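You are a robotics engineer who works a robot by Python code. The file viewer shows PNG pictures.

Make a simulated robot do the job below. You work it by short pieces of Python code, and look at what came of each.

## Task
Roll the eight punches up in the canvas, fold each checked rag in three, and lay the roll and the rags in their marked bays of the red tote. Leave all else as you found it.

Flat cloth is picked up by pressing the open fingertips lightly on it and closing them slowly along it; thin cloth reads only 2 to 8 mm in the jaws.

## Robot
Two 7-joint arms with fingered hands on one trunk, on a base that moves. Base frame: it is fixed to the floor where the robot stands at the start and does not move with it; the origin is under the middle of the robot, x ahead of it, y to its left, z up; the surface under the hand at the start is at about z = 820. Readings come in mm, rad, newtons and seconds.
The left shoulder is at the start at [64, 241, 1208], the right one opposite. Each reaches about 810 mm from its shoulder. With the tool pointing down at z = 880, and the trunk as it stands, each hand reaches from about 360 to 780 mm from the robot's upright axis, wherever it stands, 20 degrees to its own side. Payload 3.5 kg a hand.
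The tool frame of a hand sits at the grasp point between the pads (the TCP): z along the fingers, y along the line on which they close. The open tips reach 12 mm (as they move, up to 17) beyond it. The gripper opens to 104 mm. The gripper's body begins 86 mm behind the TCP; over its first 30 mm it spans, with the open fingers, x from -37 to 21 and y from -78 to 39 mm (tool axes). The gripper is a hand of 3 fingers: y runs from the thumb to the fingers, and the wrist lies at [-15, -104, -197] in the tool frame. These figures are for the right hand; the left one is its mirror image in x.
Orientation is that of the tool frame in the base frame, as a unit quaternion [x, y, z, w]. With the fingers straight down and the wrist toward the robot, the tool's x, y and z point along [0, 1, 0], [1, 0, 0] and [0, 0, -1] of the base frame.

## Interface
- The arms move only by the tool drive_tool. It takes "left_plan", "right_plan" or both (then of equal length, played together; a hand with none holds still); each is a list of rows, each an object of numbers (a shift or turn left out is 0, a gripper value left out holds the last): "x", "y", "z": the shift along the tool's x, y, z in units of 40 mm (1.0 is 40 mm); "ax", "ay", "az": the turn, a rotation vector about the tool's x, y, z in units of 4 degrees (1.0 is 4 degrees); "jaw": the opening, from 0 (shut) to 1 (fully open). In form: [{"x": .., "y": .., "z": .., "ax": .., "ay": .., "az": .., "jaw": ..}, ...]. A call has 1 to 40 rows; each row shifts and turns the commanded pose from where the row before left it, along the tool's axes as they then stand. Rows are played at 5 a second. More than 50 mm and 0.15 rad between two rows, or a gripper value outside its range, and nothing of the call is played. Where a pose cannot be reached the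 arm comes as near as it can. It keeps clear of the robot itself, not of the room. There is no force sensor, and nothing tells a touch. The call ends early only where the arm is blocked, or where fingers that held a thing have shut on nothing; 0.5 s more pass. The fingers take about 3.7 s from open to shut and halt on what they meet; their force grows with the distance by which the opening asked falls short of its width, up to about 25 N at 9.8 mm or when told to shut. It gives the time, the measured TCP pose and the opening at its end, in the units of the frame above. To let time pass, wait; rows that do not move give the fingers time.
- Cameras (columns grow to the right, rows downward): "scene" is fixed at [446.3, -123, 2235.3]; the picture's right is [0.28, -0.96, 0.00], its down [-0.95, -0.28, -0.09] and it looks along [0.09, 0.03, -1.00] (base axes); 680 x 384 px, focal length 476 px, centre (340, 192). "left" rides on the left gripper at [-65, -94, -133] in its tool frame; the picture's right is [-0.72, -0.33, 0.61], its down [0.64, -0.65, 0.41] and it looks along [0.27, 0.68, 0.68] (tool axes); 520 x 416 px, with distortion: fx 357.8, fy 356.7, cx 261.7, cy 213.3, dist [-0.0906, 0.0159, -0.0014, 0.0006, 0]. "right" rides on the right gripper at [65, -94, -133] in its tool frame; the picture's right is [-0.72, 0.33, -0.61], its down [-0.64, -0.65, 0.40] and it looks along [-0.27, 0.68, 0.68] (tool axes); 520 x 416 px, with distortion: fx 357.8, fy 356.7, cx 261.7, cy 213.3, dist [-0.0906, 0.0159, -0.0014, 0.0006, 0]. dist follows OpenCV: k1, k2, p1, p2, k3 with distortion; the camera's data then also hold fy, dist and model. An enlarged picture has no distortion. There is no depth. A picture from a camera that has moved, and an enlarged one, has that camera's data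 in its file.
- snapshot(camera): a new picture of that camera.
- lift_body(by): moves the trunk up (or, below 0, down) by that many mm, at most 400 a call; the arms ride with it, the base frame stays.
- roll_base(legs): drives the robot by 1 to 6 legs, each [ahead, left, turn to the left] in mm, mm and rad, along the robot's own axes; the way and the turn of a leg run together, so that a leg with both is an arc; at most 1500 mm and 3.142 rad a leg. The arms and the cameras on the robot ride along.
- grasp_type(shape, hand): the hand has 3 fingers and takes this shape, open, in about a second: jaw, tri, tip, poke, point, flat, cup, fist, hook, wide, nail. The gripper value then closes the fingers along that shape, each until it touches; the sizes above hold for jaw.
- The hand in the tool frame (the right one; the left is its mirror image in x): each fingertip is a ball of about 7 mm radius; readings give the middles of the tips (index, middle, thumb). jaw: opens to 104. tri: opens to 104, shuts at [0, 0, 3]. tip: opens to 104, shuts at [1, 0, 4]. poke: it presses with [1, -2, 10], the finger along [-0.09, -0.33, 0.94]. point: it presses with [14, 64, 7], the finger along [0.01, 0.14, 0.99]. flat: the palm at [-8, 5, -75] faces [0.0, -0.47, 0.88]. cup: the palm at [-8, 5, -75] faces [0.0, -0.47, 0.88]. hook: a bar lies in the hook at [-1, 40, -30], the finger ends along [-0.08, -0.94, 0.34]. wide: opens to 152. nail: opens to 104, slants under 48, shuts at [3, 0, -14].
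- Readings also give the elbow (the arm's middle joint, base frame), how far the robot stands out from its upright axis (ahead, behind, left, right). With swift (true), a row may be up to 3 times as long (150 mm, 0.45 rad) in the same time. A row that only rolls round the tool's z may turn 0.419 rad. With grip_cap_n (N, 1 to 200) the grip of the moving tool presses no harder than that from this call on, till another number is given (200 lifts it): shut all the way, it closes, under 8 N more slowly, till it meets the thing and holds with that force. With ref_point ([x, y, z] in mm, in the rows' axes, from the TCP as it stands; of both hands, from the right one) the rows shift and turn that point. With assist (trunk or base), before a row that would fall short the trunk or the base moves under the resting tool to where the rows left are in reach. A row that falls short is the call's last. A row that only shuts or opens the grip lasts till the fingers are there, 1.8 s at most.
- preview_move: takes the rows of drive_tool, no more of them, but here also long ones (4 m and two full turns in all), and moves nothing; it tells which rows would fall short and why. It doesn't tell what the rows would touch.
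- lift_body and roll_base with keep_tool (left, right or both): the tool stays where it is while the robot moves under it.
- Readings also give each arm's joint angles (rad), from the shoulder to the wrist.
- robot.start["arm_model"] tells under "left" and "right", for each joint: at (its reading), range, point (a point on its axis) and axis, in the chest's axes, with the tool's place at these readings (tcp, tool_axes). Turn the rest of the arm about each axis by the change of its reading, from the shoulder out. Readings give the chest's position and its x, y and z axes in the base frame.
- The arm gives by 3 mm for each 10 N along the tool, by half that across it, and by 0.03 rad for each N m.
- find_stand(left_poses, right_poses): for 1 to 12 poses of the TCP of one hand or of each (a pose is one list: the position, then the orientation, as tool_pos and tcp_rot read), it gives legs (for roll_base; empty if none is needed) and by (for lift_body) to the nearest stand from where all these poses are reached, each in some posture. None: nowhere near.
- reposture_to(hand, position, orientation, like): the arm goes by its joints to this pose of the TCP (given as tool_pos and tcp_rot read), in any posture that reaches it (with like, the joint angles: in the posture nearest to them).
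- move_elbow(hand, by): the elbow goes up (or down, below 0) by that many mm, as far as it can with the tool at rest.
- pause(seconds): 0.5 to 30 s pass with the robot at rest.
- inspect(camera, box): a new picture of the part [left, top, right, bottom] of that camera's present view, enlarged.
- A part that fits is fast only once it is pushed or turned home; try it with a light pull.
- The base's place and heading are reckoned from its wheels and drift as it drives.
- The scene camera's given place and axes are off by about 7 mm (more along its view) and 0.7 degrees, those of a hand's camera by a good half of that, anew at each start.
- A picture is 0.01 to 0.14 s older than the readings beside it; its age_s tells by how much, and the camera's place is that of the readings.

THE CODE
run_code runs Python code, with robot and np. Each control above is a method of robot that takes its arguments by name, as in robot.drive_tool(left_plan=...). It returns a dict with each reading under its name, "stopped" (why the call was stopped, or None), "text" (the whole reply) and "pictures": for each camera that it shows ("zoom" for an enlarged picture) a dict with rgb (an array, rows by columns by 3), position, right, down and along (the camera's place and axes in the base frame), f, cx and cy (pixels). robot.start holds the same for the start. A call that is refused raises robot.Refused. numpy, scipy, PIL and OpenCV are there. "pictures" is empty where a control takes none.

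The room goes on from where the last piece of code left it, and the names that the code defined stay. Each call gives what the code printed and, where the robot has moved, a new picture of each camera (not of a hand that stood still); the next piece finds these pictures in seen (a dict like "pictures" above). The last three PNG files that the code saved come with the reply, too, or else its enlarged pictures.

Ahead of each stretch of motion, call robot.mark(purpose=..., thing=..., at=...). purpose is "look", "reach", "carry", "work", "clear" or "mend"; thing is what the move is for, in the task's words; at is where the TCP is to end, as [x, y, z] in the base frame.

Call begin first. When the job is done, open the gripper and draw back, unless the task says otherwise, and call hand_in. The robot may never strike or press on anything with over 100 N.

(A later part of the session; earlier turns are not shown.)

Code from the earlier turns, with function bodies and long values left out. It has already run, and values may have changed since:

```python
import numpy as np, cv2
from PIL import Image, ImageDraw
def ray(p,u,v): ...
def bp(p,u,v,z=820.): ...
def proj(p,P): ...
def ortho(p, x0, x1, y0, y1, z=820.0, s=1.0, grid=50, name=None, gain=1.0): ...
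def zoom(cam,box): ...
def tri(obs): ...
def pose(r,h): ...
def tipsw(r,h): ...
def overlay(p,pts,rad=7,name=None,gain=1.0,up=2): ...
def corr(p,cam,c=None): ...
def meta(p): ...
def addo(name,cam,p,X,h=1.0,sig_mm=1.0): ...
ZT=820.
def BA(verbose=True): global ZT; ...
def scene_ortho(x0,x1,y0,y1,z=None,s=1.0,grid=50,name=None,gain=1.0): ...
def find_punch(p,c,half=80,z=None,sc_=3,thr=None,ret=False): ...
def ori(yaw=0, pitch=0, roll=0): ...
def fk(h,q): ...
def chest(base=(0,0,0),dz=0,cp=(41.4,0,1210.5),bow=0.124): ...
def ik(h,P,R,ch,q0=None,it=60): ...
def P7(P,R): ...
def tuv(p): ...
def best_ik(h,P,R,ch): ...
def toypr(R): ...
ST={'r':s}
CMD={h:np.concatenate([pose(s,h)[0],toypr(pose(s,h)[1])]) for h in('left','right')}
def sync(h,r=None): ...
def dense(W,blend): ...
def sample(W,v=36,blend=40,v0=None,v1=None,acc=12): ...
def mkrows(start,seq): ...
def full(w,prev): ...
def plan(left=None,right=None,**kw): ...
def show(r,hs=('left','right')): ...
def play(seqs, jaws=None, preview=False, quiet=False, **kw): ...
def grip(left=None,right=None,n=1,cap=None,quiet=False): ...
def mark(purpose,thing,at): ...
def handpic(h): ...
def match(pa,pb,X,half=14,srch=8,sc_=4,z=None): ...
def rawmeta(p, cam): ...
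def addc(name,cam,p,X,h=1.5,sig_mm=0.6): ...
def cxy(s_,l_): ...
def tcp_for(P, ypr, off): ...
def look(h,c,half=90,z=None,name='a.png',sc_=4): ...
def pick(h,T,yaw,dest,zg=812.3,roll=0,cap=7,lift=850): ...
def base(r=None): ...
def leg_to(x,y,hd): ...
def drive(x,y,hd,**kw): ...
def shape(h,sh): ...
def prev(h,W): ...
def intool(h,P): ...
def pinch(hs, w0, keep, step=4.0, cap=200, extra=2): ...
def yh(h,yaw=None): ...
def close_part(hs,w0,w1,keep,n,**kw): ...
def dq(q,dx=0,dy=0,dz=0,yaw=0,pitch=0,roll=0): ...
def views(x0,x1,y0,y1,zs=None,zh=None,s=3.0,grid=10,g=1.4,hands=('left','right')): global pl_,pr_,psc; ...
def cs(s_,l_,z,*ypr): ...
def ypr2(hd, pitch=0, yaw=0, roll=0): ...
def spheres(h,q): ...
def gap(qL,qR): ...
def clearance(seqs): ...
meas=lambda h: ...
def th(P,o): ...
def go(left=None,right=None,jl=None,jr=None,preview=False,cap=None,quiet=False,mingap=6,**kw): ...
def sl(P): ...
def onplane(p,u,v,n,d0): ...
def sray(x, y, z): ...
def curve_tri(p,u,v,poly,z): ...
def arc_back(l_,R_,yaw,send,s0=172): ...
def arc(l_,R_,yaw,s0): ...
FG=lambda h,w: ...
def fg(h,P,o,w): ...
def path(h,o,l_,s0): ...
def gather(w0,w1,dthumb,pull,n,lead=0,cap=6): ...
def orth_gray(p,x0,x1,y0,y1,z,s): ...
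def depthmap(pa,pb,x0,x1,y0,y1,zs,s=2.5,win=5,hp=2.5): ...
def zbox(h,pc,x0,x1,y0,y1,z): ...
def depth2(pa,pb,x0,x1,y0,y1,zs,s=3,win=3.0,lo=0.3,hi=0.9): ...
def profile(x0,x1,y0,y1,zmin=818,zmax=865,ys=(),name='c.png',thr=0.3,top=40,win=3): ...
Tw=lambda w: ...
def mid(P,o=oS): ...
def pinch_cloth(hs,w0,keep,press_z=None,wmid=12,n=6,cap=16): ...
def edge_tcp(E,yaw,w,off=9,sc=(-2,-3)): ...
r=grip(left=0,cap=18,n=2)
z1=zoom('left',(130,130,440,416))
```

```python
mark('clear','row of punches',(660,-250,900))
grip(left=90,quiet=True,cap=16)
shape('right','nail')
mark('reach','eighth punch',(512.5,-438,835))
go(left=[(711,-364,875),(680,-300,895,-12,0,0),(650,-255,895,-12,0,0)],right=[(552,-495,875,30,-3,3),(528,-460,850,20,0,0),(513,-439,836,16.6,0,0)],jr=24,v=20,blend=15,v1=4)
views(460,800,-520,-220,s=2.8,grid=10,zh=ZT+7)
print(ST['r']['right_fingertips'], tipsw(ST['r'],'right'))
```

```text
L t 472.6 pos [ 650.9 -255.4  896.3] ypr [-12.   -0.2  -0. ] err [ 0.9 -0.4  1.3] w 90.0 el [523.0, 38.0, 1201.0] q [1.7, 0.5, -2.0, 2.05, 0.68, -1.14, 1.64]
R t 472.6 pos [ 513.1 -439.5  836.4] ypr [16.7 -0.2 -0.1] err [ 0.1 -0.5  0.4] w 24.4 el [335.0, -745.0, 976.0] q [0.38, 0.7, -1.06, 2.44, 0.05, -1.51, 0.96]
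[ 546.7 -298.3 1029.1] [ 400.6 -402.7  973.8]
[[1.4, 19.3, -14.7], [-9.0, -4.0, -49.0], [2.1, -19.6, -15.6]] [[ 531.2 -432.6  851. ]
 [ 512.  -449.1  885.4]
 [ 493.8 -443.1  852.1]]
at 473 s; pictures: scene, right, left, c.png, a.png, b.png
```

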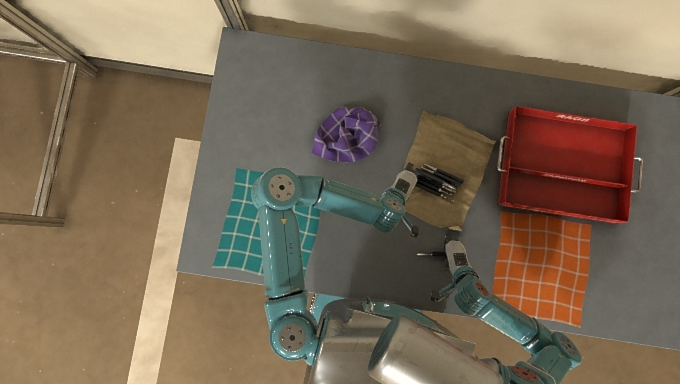

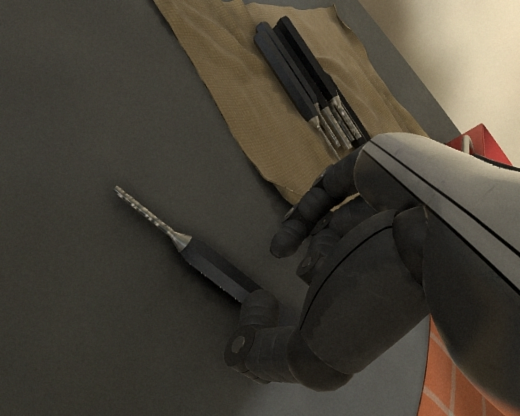

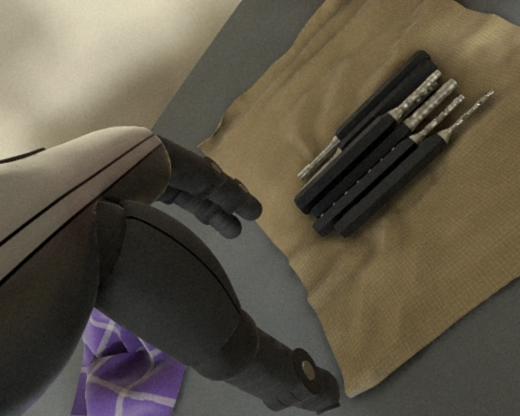

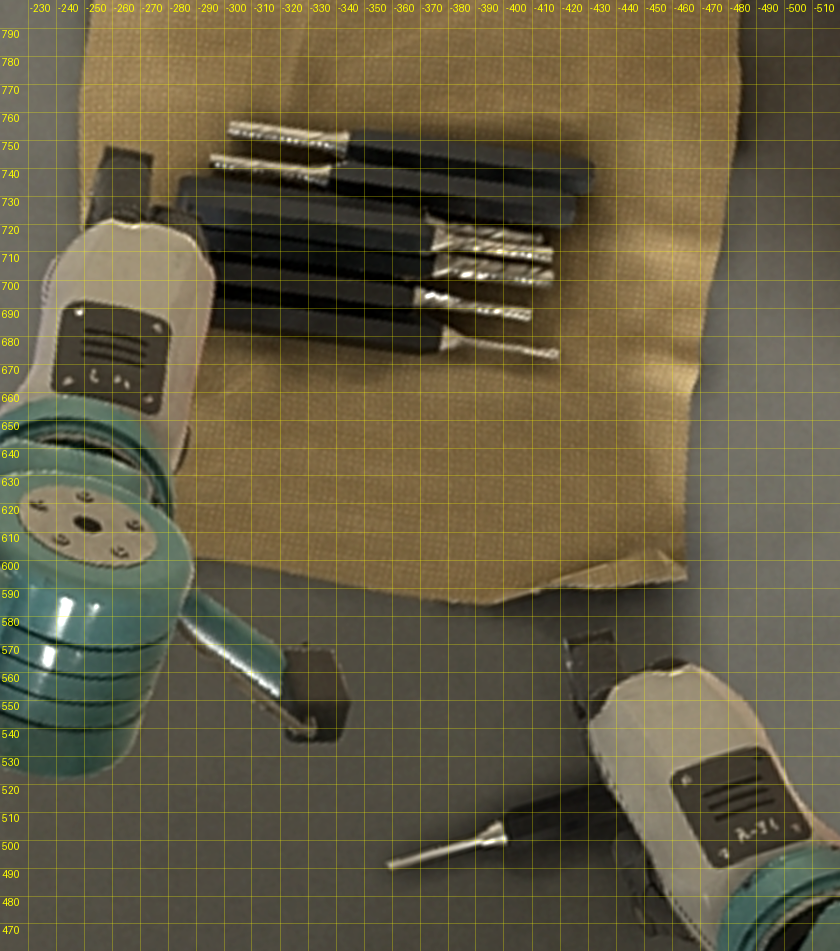

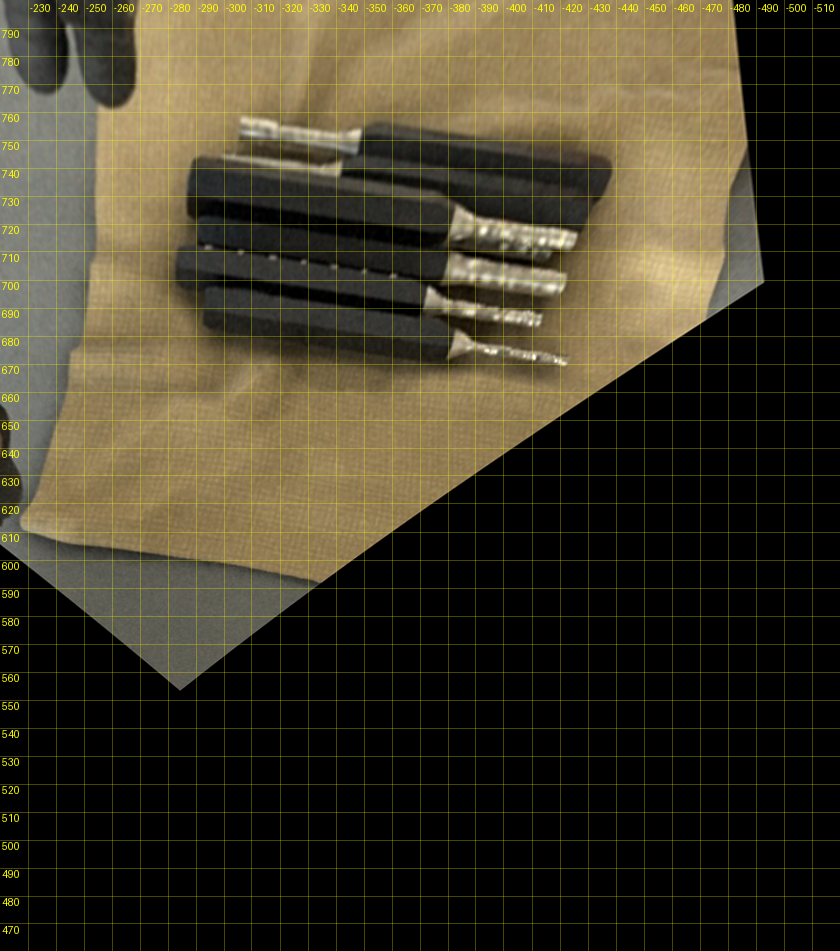

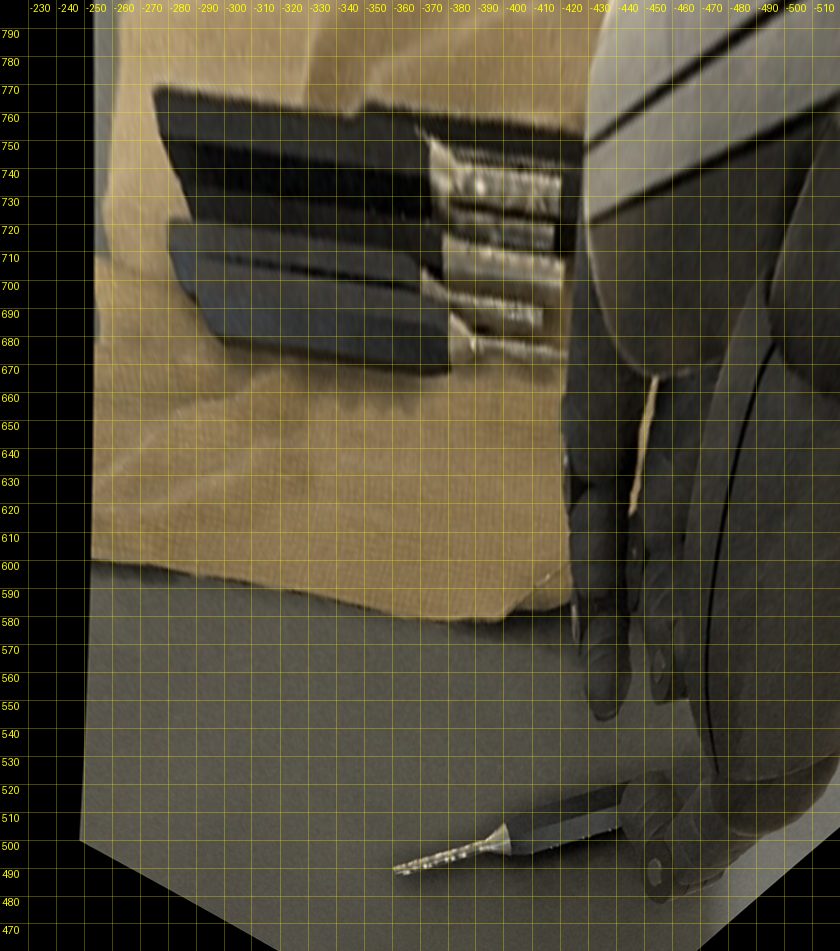

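```python
go(right=[(513,-440.3,826),(513,-440.3,812.3)],blend=8,v=10,v1=3)
grip(right=0,cap=7); print(ST['r']['right_fingertips'])
mark('carry','eighth punch',(693,-370,829))
r=go(right=[(514,-440,832)],v=8,v0=4,v1=8); print(r['right_fingertips'])
z2=zoom('right',(90,160,350,400)); Image.fromarray(np.clip(z2['rgb']*2.2,0,255).astype(np.uint8)).save('b.png')
```

```text
R t 473.6 pos [ 512.7 -440.6  812.8] ypr [16.7 -0.1 -0.1] err [-0.3 -0.3  0.5] w 24.4 el [325.0, -747.0, 975.0] q [0.35, 0.71, -1.08, 2.38, 0.0, -1.42, 0.97]
R t 475.2 pos [ 512.5 -440.5  812.6] ypr [16.7 -0.2 -0.1] err [-0.5 -0.2  0.3] w 10.2 el [325.0, -747.0, 975.0] q [0.35, 0.71, -1.08, 2.37, 0.0, -1.42, 0.97]
[[3.1, 11.0, -13.9], [-8.6, -3.4, -51.9], [2.6, -12.7, -15.9]]
R t 476.2 pos [ 514.  -439.9  832.4] ypr [16.8 -0.2 -0.1] err [0.  0.1 0.4] w 8.6 el [332.0, -745.0, 975.0] q [0.37, 0.7, -1.05, 2.43, 0.04, -1.49, 0.96]
[[4.4, 9.7, -14.0], [-8.3, -2.6, -58.6], [3.6, -12.6, -15.9]]
at 476 s; pictures: scene, right, b.png
```

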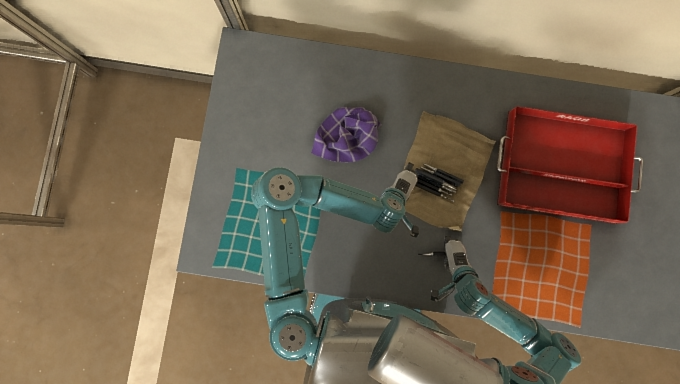

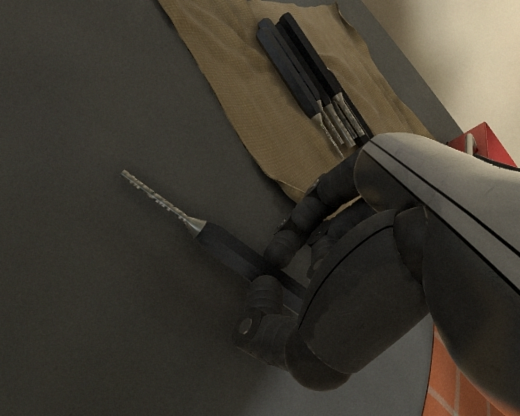

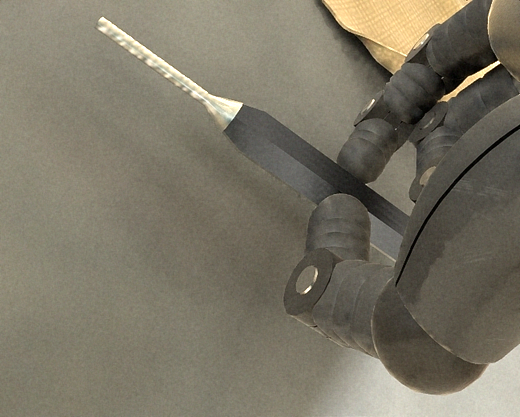

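```python
r=go(right=[(535,-432,848,14,0,0),(600,-405,858,5,0,0),(670,-378,858,-4,0,0),(693,-371,846,-6.5,0,0)],left=[(645,-240,895,-12,0,0),(635,-215,890,-10,0,0),(630,-205,885,-8,0,0),(630,-205,885,-8,0,0)],jl=26,v=16,blend=20,v0=6,v1=3)
print(r['right_fingertips'])
views(620,800,-470,-250,s=4,grid=10,zh=ZT+39)
```

```text
L t 479.5 pos [ 631.4 -205.3  886.2] ypr [-8.2 -0.4  0.1] err [ 1.4 -0.3  1.2] w 25.8 el [500.0, 78.0, 1197.0] q [1.7, 0.65, -2.05, 2.17, 0.6, -1.17, 1.69]
R t 479.5 pos [ 693.5 -371.2  846. ] ypr [-6.6  0.2 -0.1] err [ 0.5 -0.2  0. ] w 8.2 el [441.0, -602.0, 973.0] q [0.73, 0.2, -0.95, 1.73, 0.04, -1.62, 1.06]
[[4.4, 9.7, -14.0], [-7.5, -2.6, -58.7], [2.3, -13.0, -15.0]]
[ 531.  -255.6 1019.3] [ 603.6 -293.   982.6]
at 480 s; pictures: scene, right, left, c.png, a.png, b.png
```

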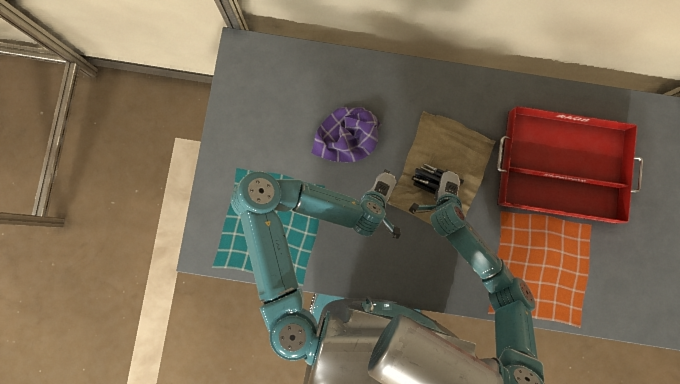

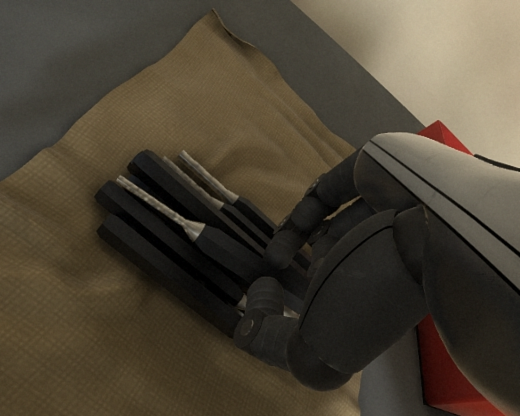

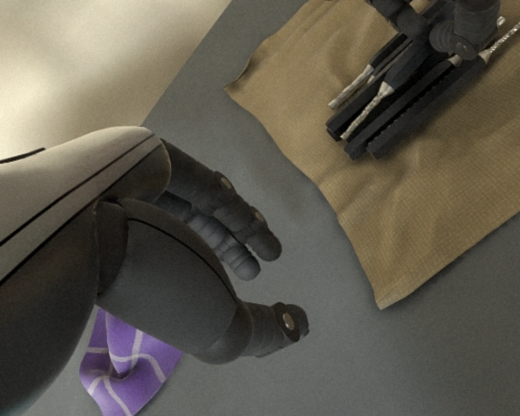

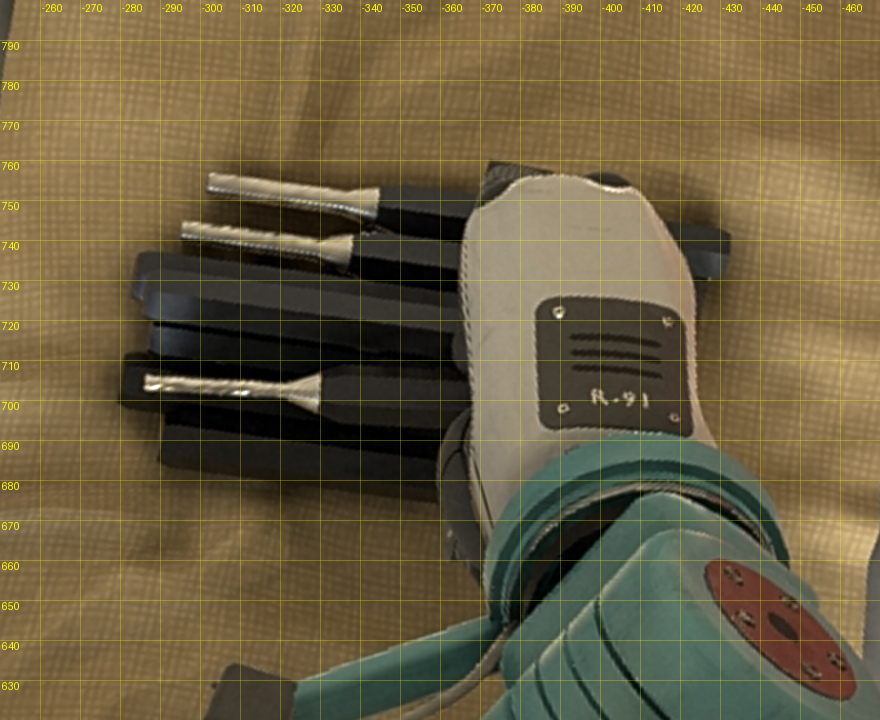

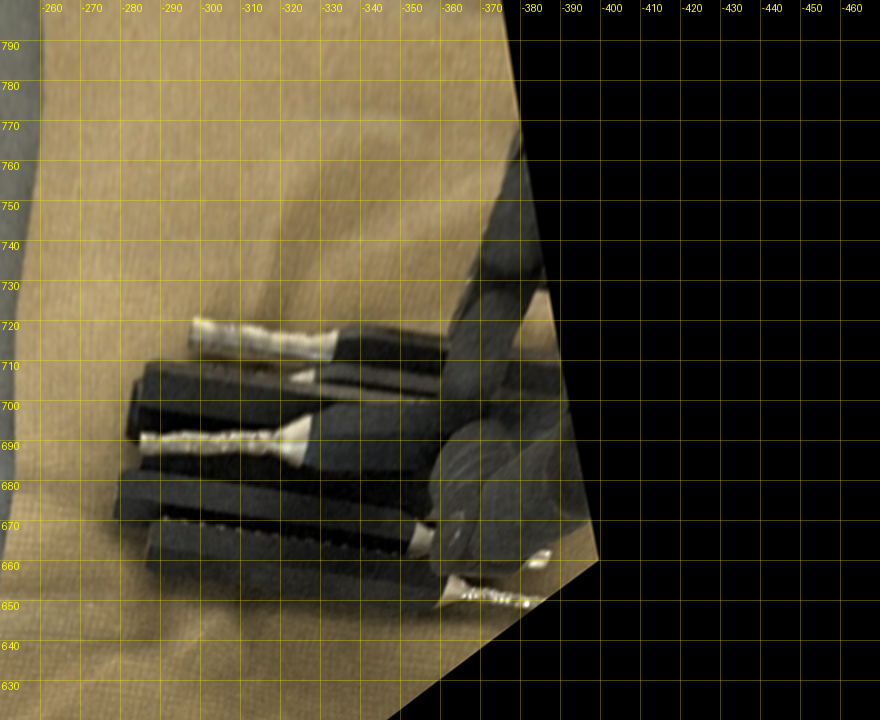

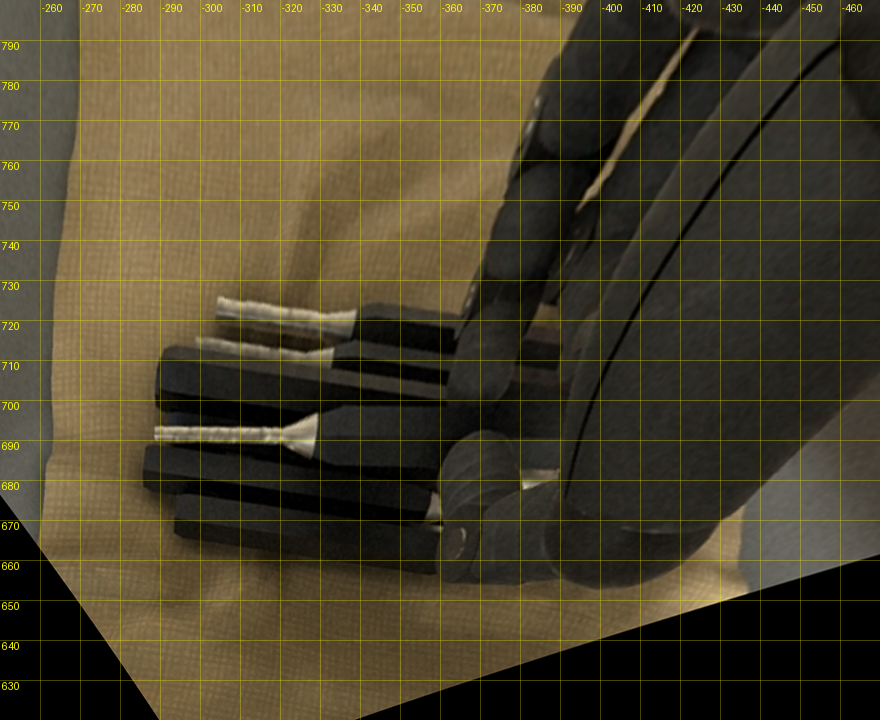

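```python
r=go(right=[(694,-371,829,-8,0,0)],v=5,v0=3,v1=2)
print(r['right_fingertips'])
mark('clear','eighth punch',(680,-385,870))
close_part(['right'],9,21,{'right':1},3,quiet=True)
q=CMD['right']
go(right=[dq(q,0,0,20),(670,-400,875,0,0,0)],v=12,v0=4,blend=10)
views(560,800,-490,-210,s=3.3,grid=10,zh=ZT+10)
```

```text
R t 480.8 pos [ 695.6 -371.   834.6] ypr [-7.9  0.6  0.1] err [1.6 0.  5.6] w 9.4 el [438.0, -599.0, 970.0] q [0.72, 0.18, -0.95, 1.7, 0.01, -1.59, 1.08]
[[4.0, 8.8, -16.1], [-7.5, -2.6, -58.7], [2.2, -14.2, -15.1]]
[[3.1, 14.6, -15.0], [-7.5, -2.6, -58.7], [2.1, -18.9, -14.8]]
R t 483.6 pos [ 669.6 -400.   875.9] ypr [ 0.2  0.3 -0. ] err [-0.4  0.   0.9] w 20.4 el [433.0, -643.0, 976.0] q [0.71, 0.33, -0.91, 1.96, 0.15, -1.66, 0.96]
[ 530.5 -255.6 1019.6] [ 570.9 -333.2 1012.6]
at 484 s; pictures: scene, right, c.png, a.png, b.png
```

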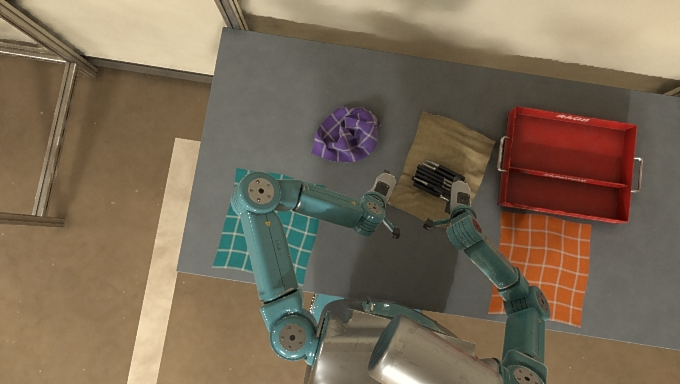

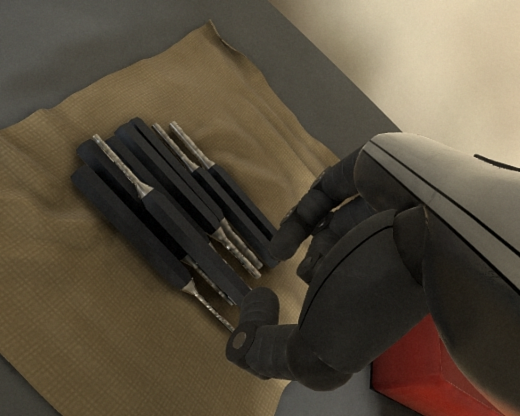

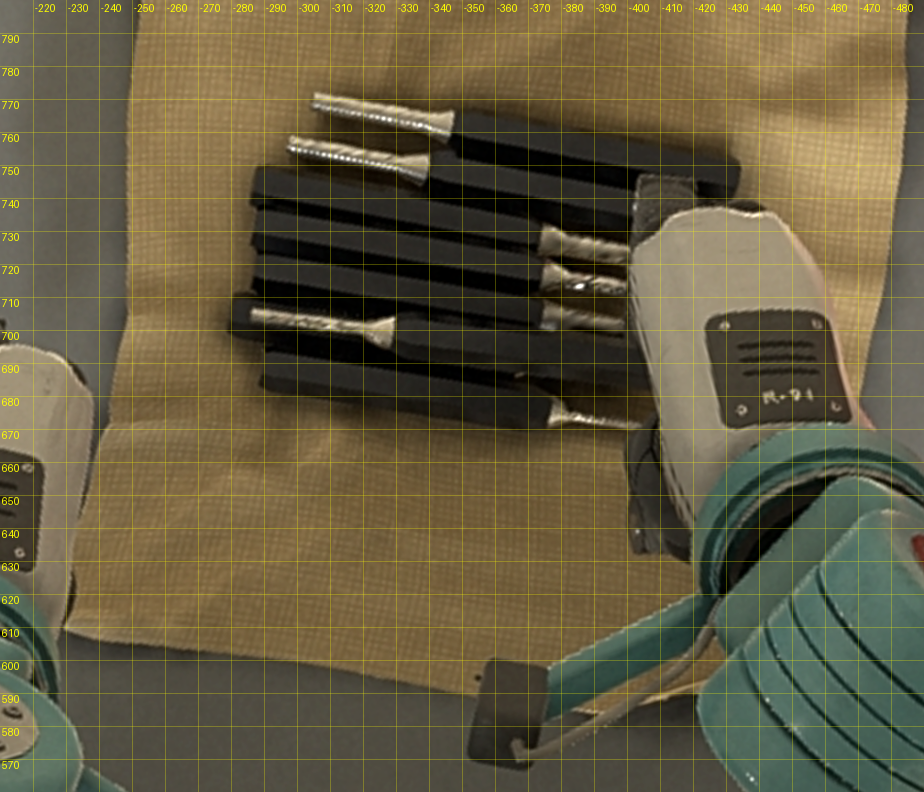

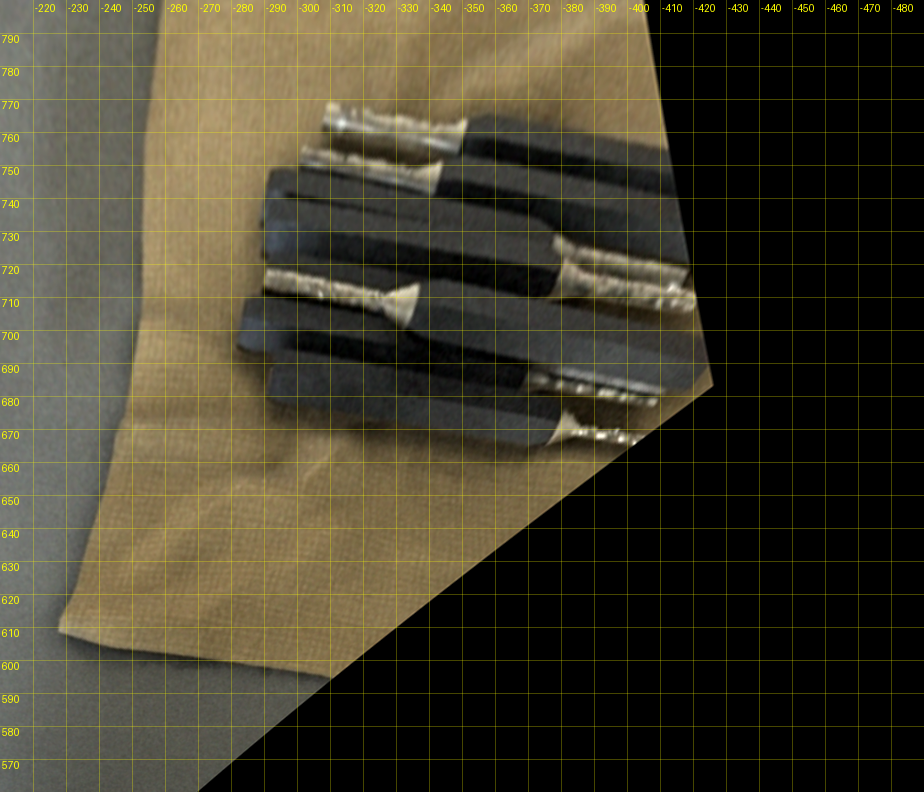

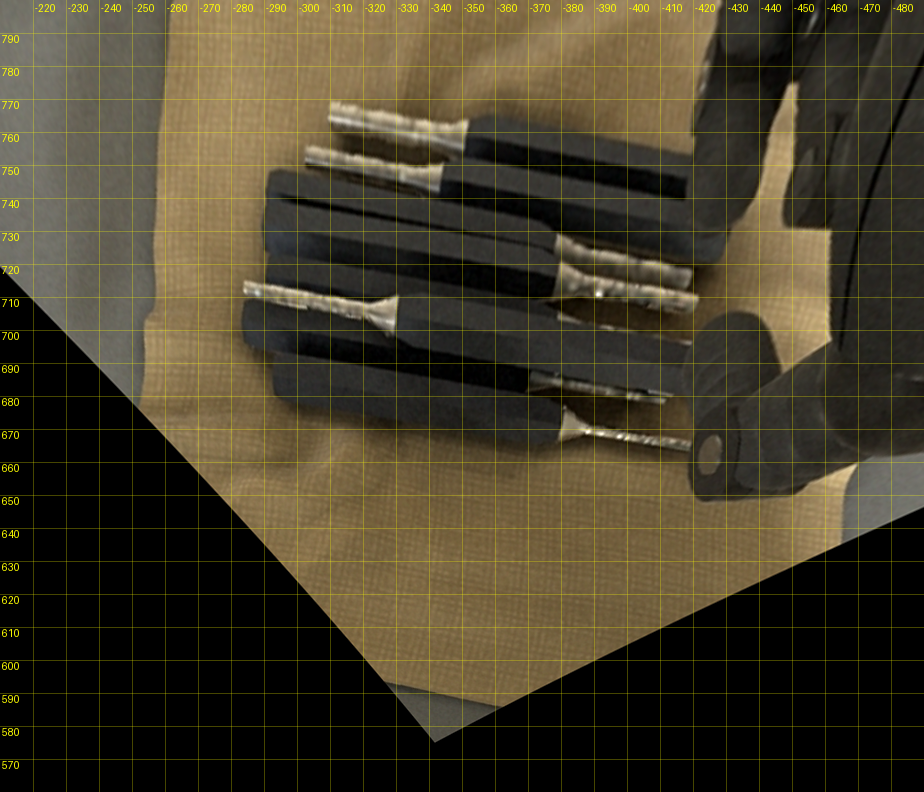

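```python
shape('right','jaw')
mark('work','punches',(716.5,-363.5,834.5))
go(right=[(716.5,-363.5,878,-9,0.7,0),(716.5,-363.5,834.5)],jr=104,v=18,blend=14,v1=3)
r=grip(right=0,cap=6); print(r['right_fingertips'])
views(620,800,-470,-250,s=4,grid=10,zh=ZT+12)
```

```text
R t 486.3 pos [ 716.6 -363.9  835.1] ypr [-8.9  0.8 -0.1] err [ 0.1 -0.4  0.6] w 96.0 el [448.0, -585.0, 977.0] q [0.76, 0.14, -0.94, 1.59, 0.0, -1.56, 1.08]
R t 491.5 pos [ 716.4 -363.8  834.9] ypr [-8.8  0.8 -0.1] err [-0.1 -0.3  0.4] w 64.0 el [448.0, -585.0, 976.0] q [0.76, 0.14, -0.94, 1.59, 0.0, -1.56, 1.08]
[[6.1, 39.5, 4.0], [-10.2, 38.2, 3.7], [0.0, -41.0, 3.3]]
[ 530.5 -255.6 1019.6] [ 628.2 -281.8  970.5]
at 492 s; pictures: scene, right, c.png, a.png, b.png
```

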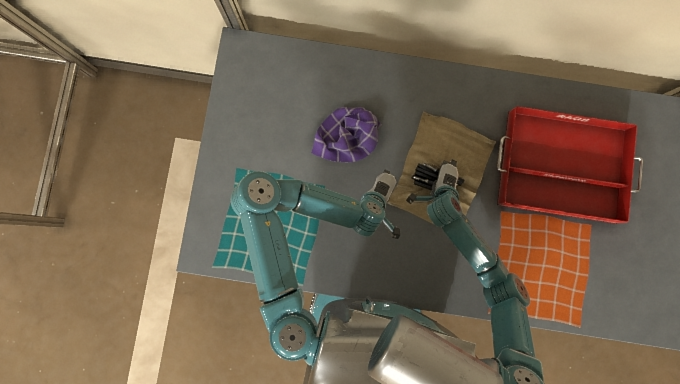

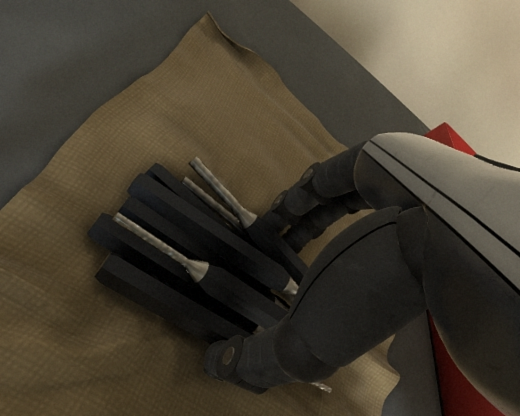

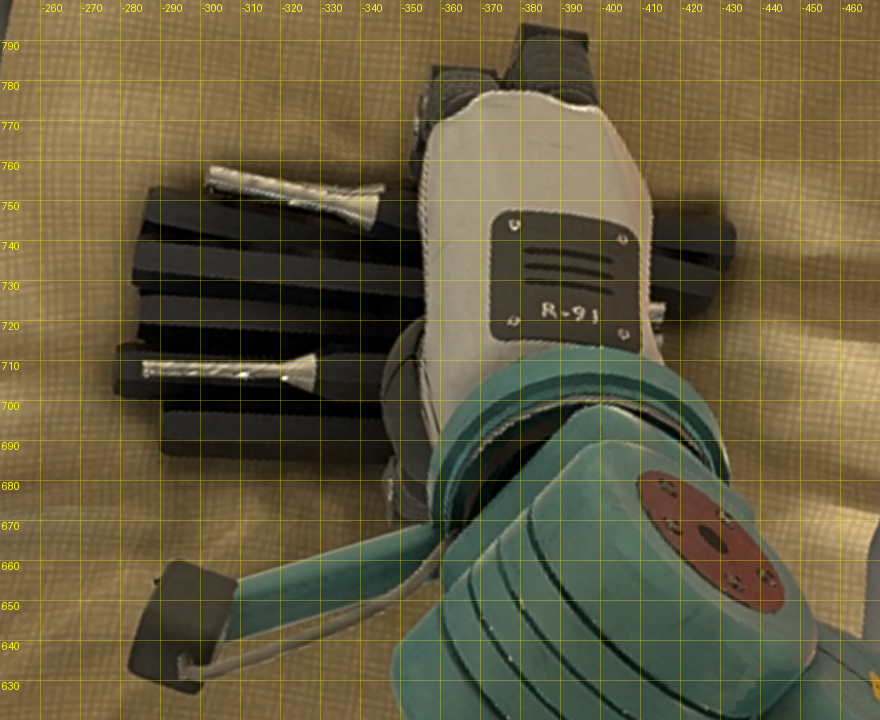

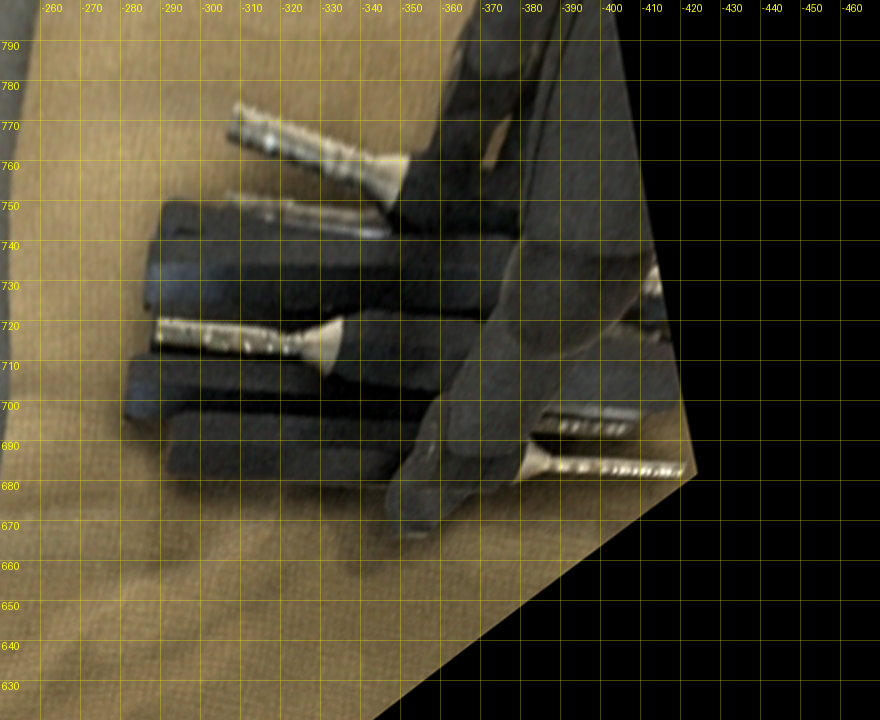

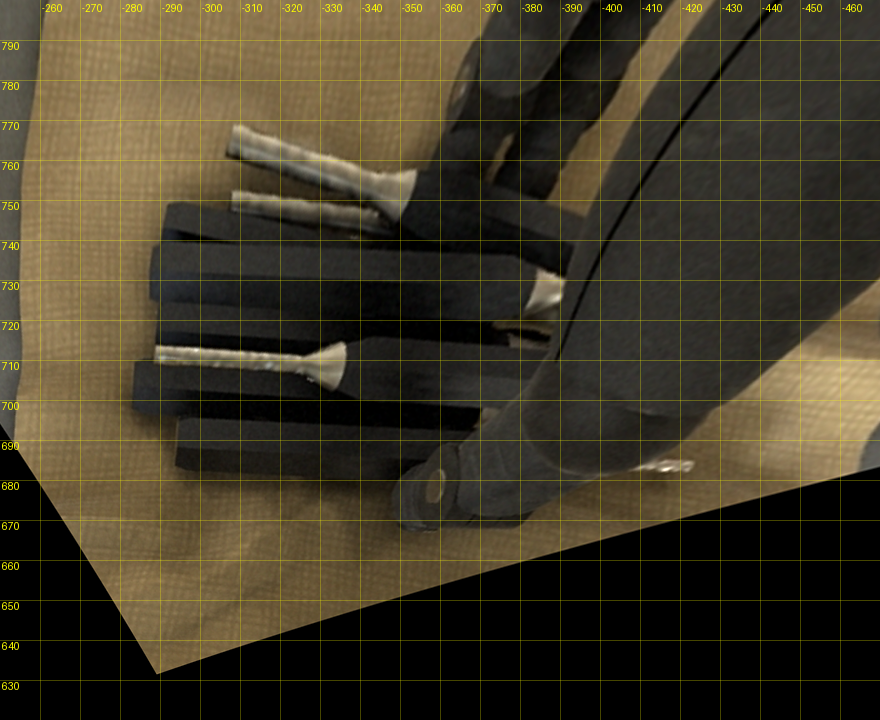

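```python
go(right=[(718,-367,834.5,-13,0.7,0)],v=3,v0=2,v1=2,quiet=True)
mark('clear','punches',(640,-435,890))
play({'right':np.tile(CMD['right'],(4,1))},{'right':{0:68,1:72,2:78,3:86}},quiet=True)
go(right=[(718,-367,880),(680,-410,895,-5,0,0),(625,-440,885,0,0,0)],v=16,blend=15,v0=5)
views(560,800,-490,-210,s=3.3,grid=10,zh=ZT+12)
```

```text
R t 500.3 pos [ 625.5 -440.5  885.6] ypr [-0.2  0.4 -0.2] err [ 0.5 -0.5  0.6] w 87.4 el [403.0, -684.0, 971.0] q [0.61, 0.47, -0.86, 2.2, 0.16, -1.74, 0.98]
[ 530.5 -255.6 1019.6] [ 527.1 -372.4 1021.8]
at 500 s; pictures: scene, right, c.png, a.png, b.png
```

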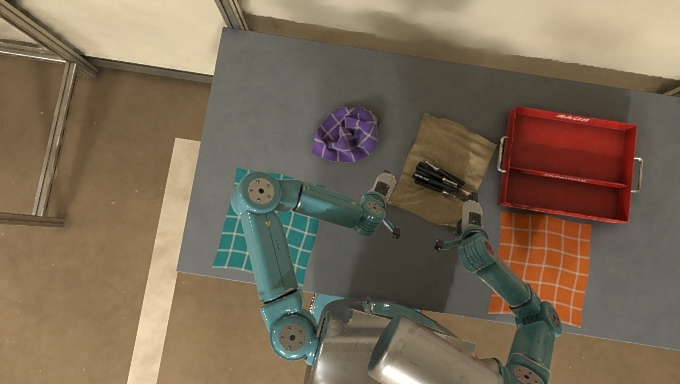

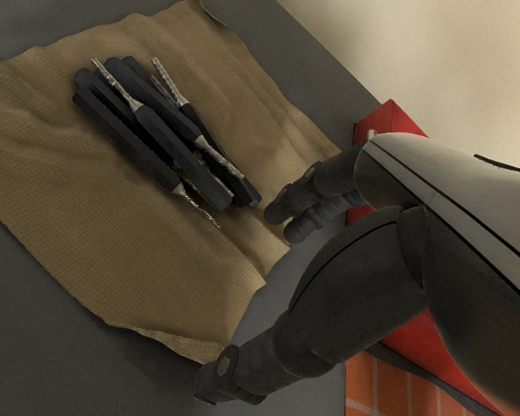

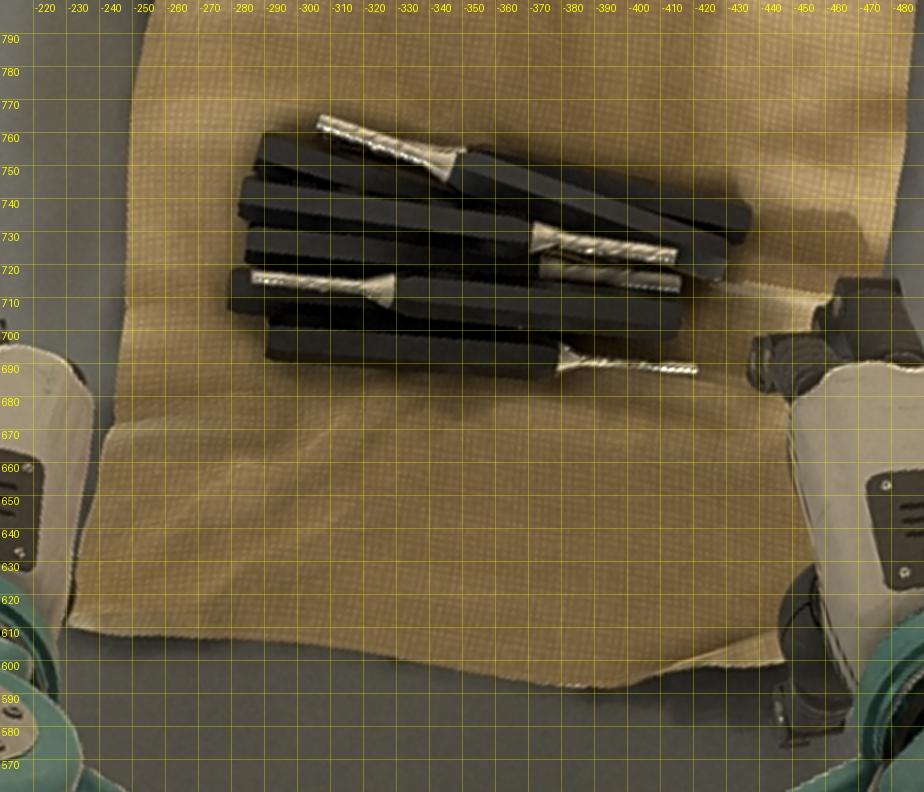

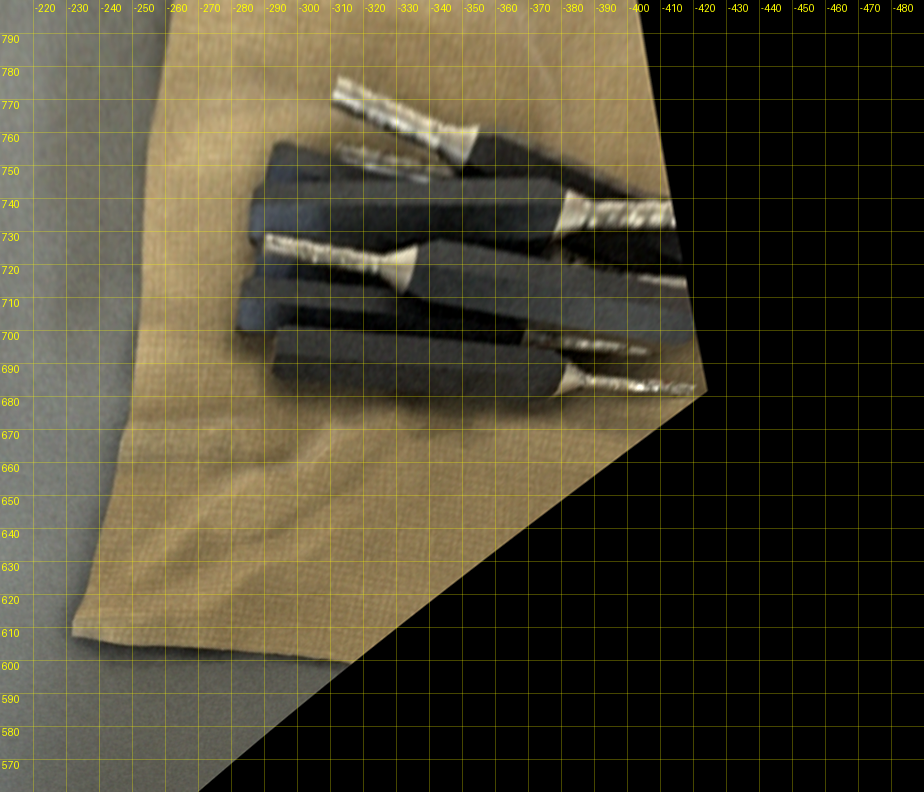

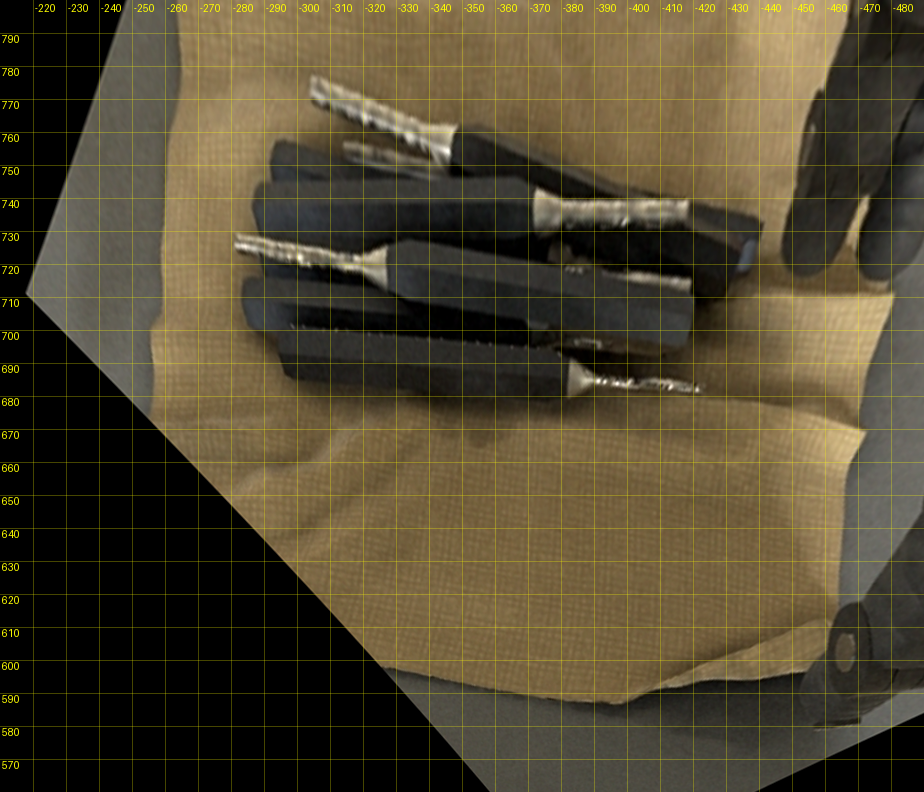

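```python
L=edge_tcp((607.5,-257),-7,24); Rr=edge_tcp((597,-436),-1,24)
print(L,Rr)
mark('reach','canvas near edge',(L[0],L[1],829.3))
go(left=[(L[0],L[1],865,-7,0,0),(L[0],L[1],849)],right=[(Rr[0],Rr[1],870,-1,0,0),(Rr[0],Rr[1],856)],jl=24,jr=24,v=9,blend=12,v1=4)
views(560,720,-490,-210,s=3.3,grid=10,zh=ZT+2)
print(tipsw(ST['r'],'left'),tipsw(ST['r'],'right'))
```

```text
[ 616.4 -261.3] [ 606.  -439.2]
L t 502.4 pos [ 616.8 -261.5  849.7] ypr [-7.2 -0.5  0.1] err [ 0.4 -0.2  0.7] w 23.6 el [525.0, 22.0, 1161.0] q [1.56, 0.44, -2.03, 2.07, 0.53, -1.28, 1.81]
R t 502.4 pos [ 606.8 -439.2  856.1] ypr [-0.6  0.3 -0.3] err [ 0.8 -0.   0.1] w 24.0 el [381.0, -688.0, 962.0] q [0.52, 0.48, -0.91, 2.2, 0.07, -1.68, 1.02]
[ 517.6 -313.5  982.9] [ 509.1 -370.1  992.5]
[[ 635.  -270.   845.6]
 [ 637.3 -253.   844.7]
 [ 596.8 -258.6  847.2]] [[ 625.9 -433.6  851.9]
 [ 625.7 -450.6  852. ]
 [ 586.9 -439.4  853.4]]
at 502 s; pictures: scene, right, left, c.png, a.png, b.png
```

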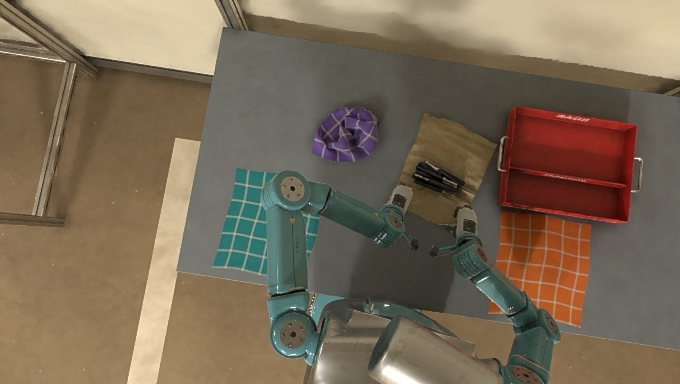

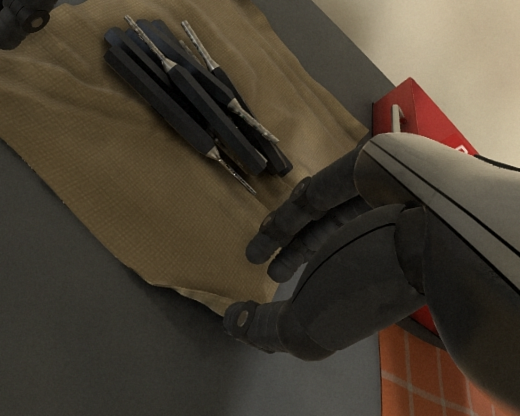

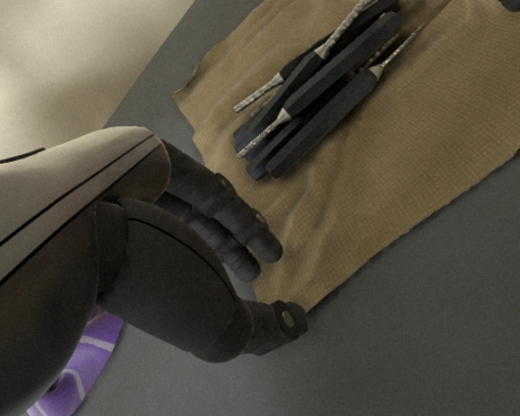

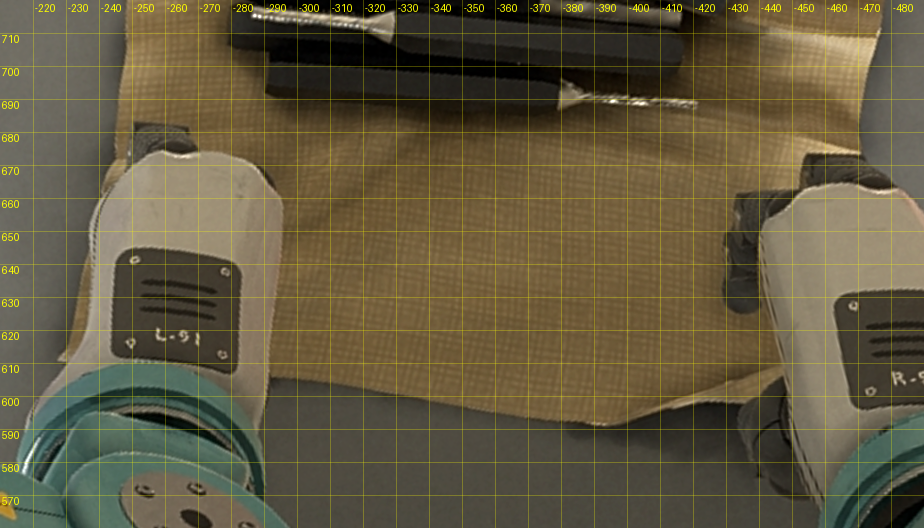

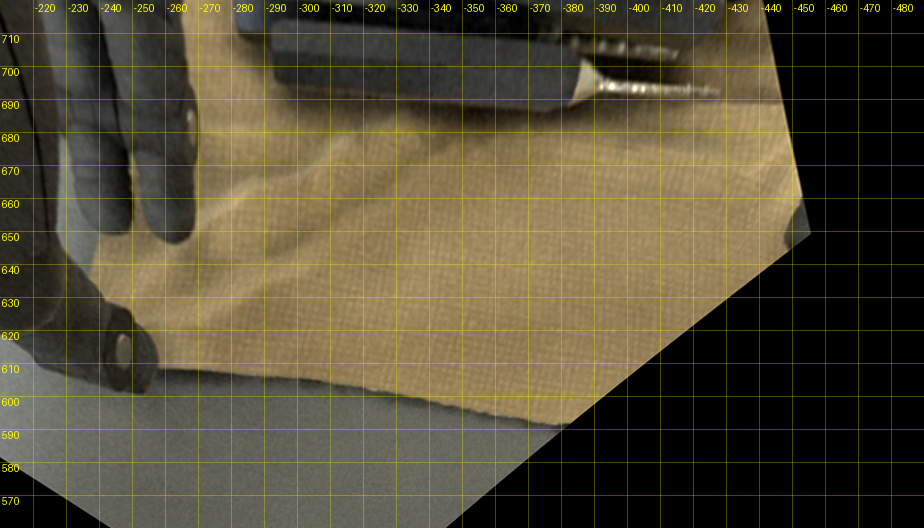

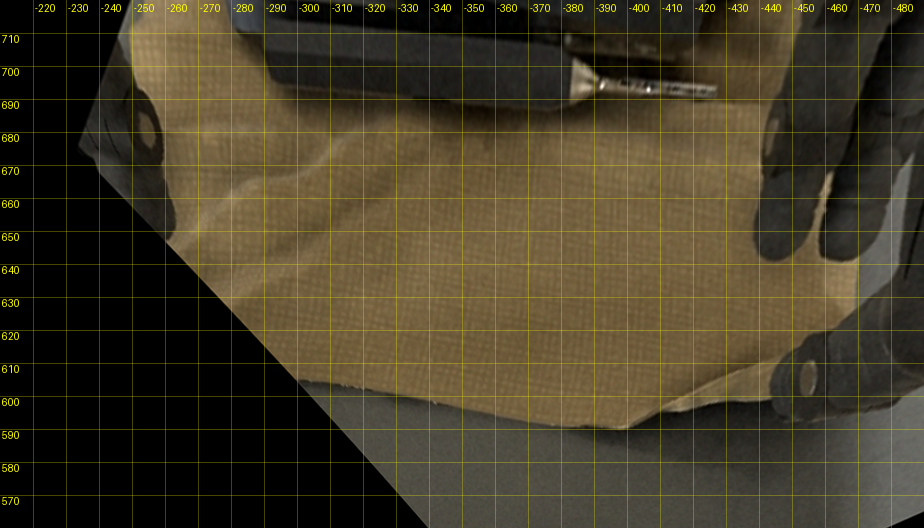

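```python
go(left=[(L[0]+1,L[1],829.3)],right=[(Rr[0]+1,Rr[1],829.3)],v=8,v1=2)
pinch_cloth(['left','right'],24,{'left':-1,'right':-1},n=4)
z1=zoom('left',(200,200,400,360)); Image.fromarray(np.clip(z1['rgb']*1.6,0,255).astype(np.uint8)).save('a.png')
z2=zoom('right',(130,200,330,360)); Image.fromarray(np.clip(z2['rgb']*1.8,0,255).astype(np.uint8)).save('b.png')
scene_ortho(560,800,-490,-210,s=3.3,grid=10,name='c.png',gain=1.3)
```

```text
L t 503.5 pos [ 617.9 -261.7  832.8] ypr [-7.2 -0.2  0.1] err [ 0.5 -0.4  3.5] w 23.8 el [525.0, 18.0, 1152.0] q [1.54, 0.43, -2.05, 2.03, 0.49, -1.25, 1.83]
R t 503.5 pos [ 607.6 -439.5  832.1] ypr [-0.6  0.5 -0.2] err [ 0.6 -0.3  2.8] w 24.0 el [372.0, -690.0, 958.0] q [0.49, 0.49, -0.92, 2.15, 0.04, -1.6, 1.03]
[[-6.6, 8.7, 2.0], [10.5, 9.8, 2.0], [-0.6, -4.9, -0.1]]
[[6.0, 10.0, 2.2], [-10.4, 10.0, 2.4], [1.3, -3.7, -0.1]]
L t 506.0 pos [ 611.8 -260.5  832.2] ypr [-7.2 -0.4  0.1] err [0.3 0.1 1.4] w 6.0 el [524.0, 20.0, 1150.0] q [1.53, 0.44, -2.06, 2.05, 0.48, -1.27, 1.84]
R t 506.0 pos [ 601.7 -439.9  832. ] ypr [-1.1  0.  -0.3] err [ 0.7 -0.8  1.2] w 4.6 el [369.0, -690.0, 956.0] q [0.48, 0.49, -0.92, 2.16, 0.03, -1.62, 1.04]
[[-5.8, 8.7, 3.2], [10.5, 4.8, 2.1], [-0.3, -5.4, 1.0]]
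[[5.2, 8.7, 3.7], [-10.5, 6.7, 1.7], [1.2, -4.1, 1.2]]
at 506 s; pictures: scene, right, left, a.png, b.png, c.png
```

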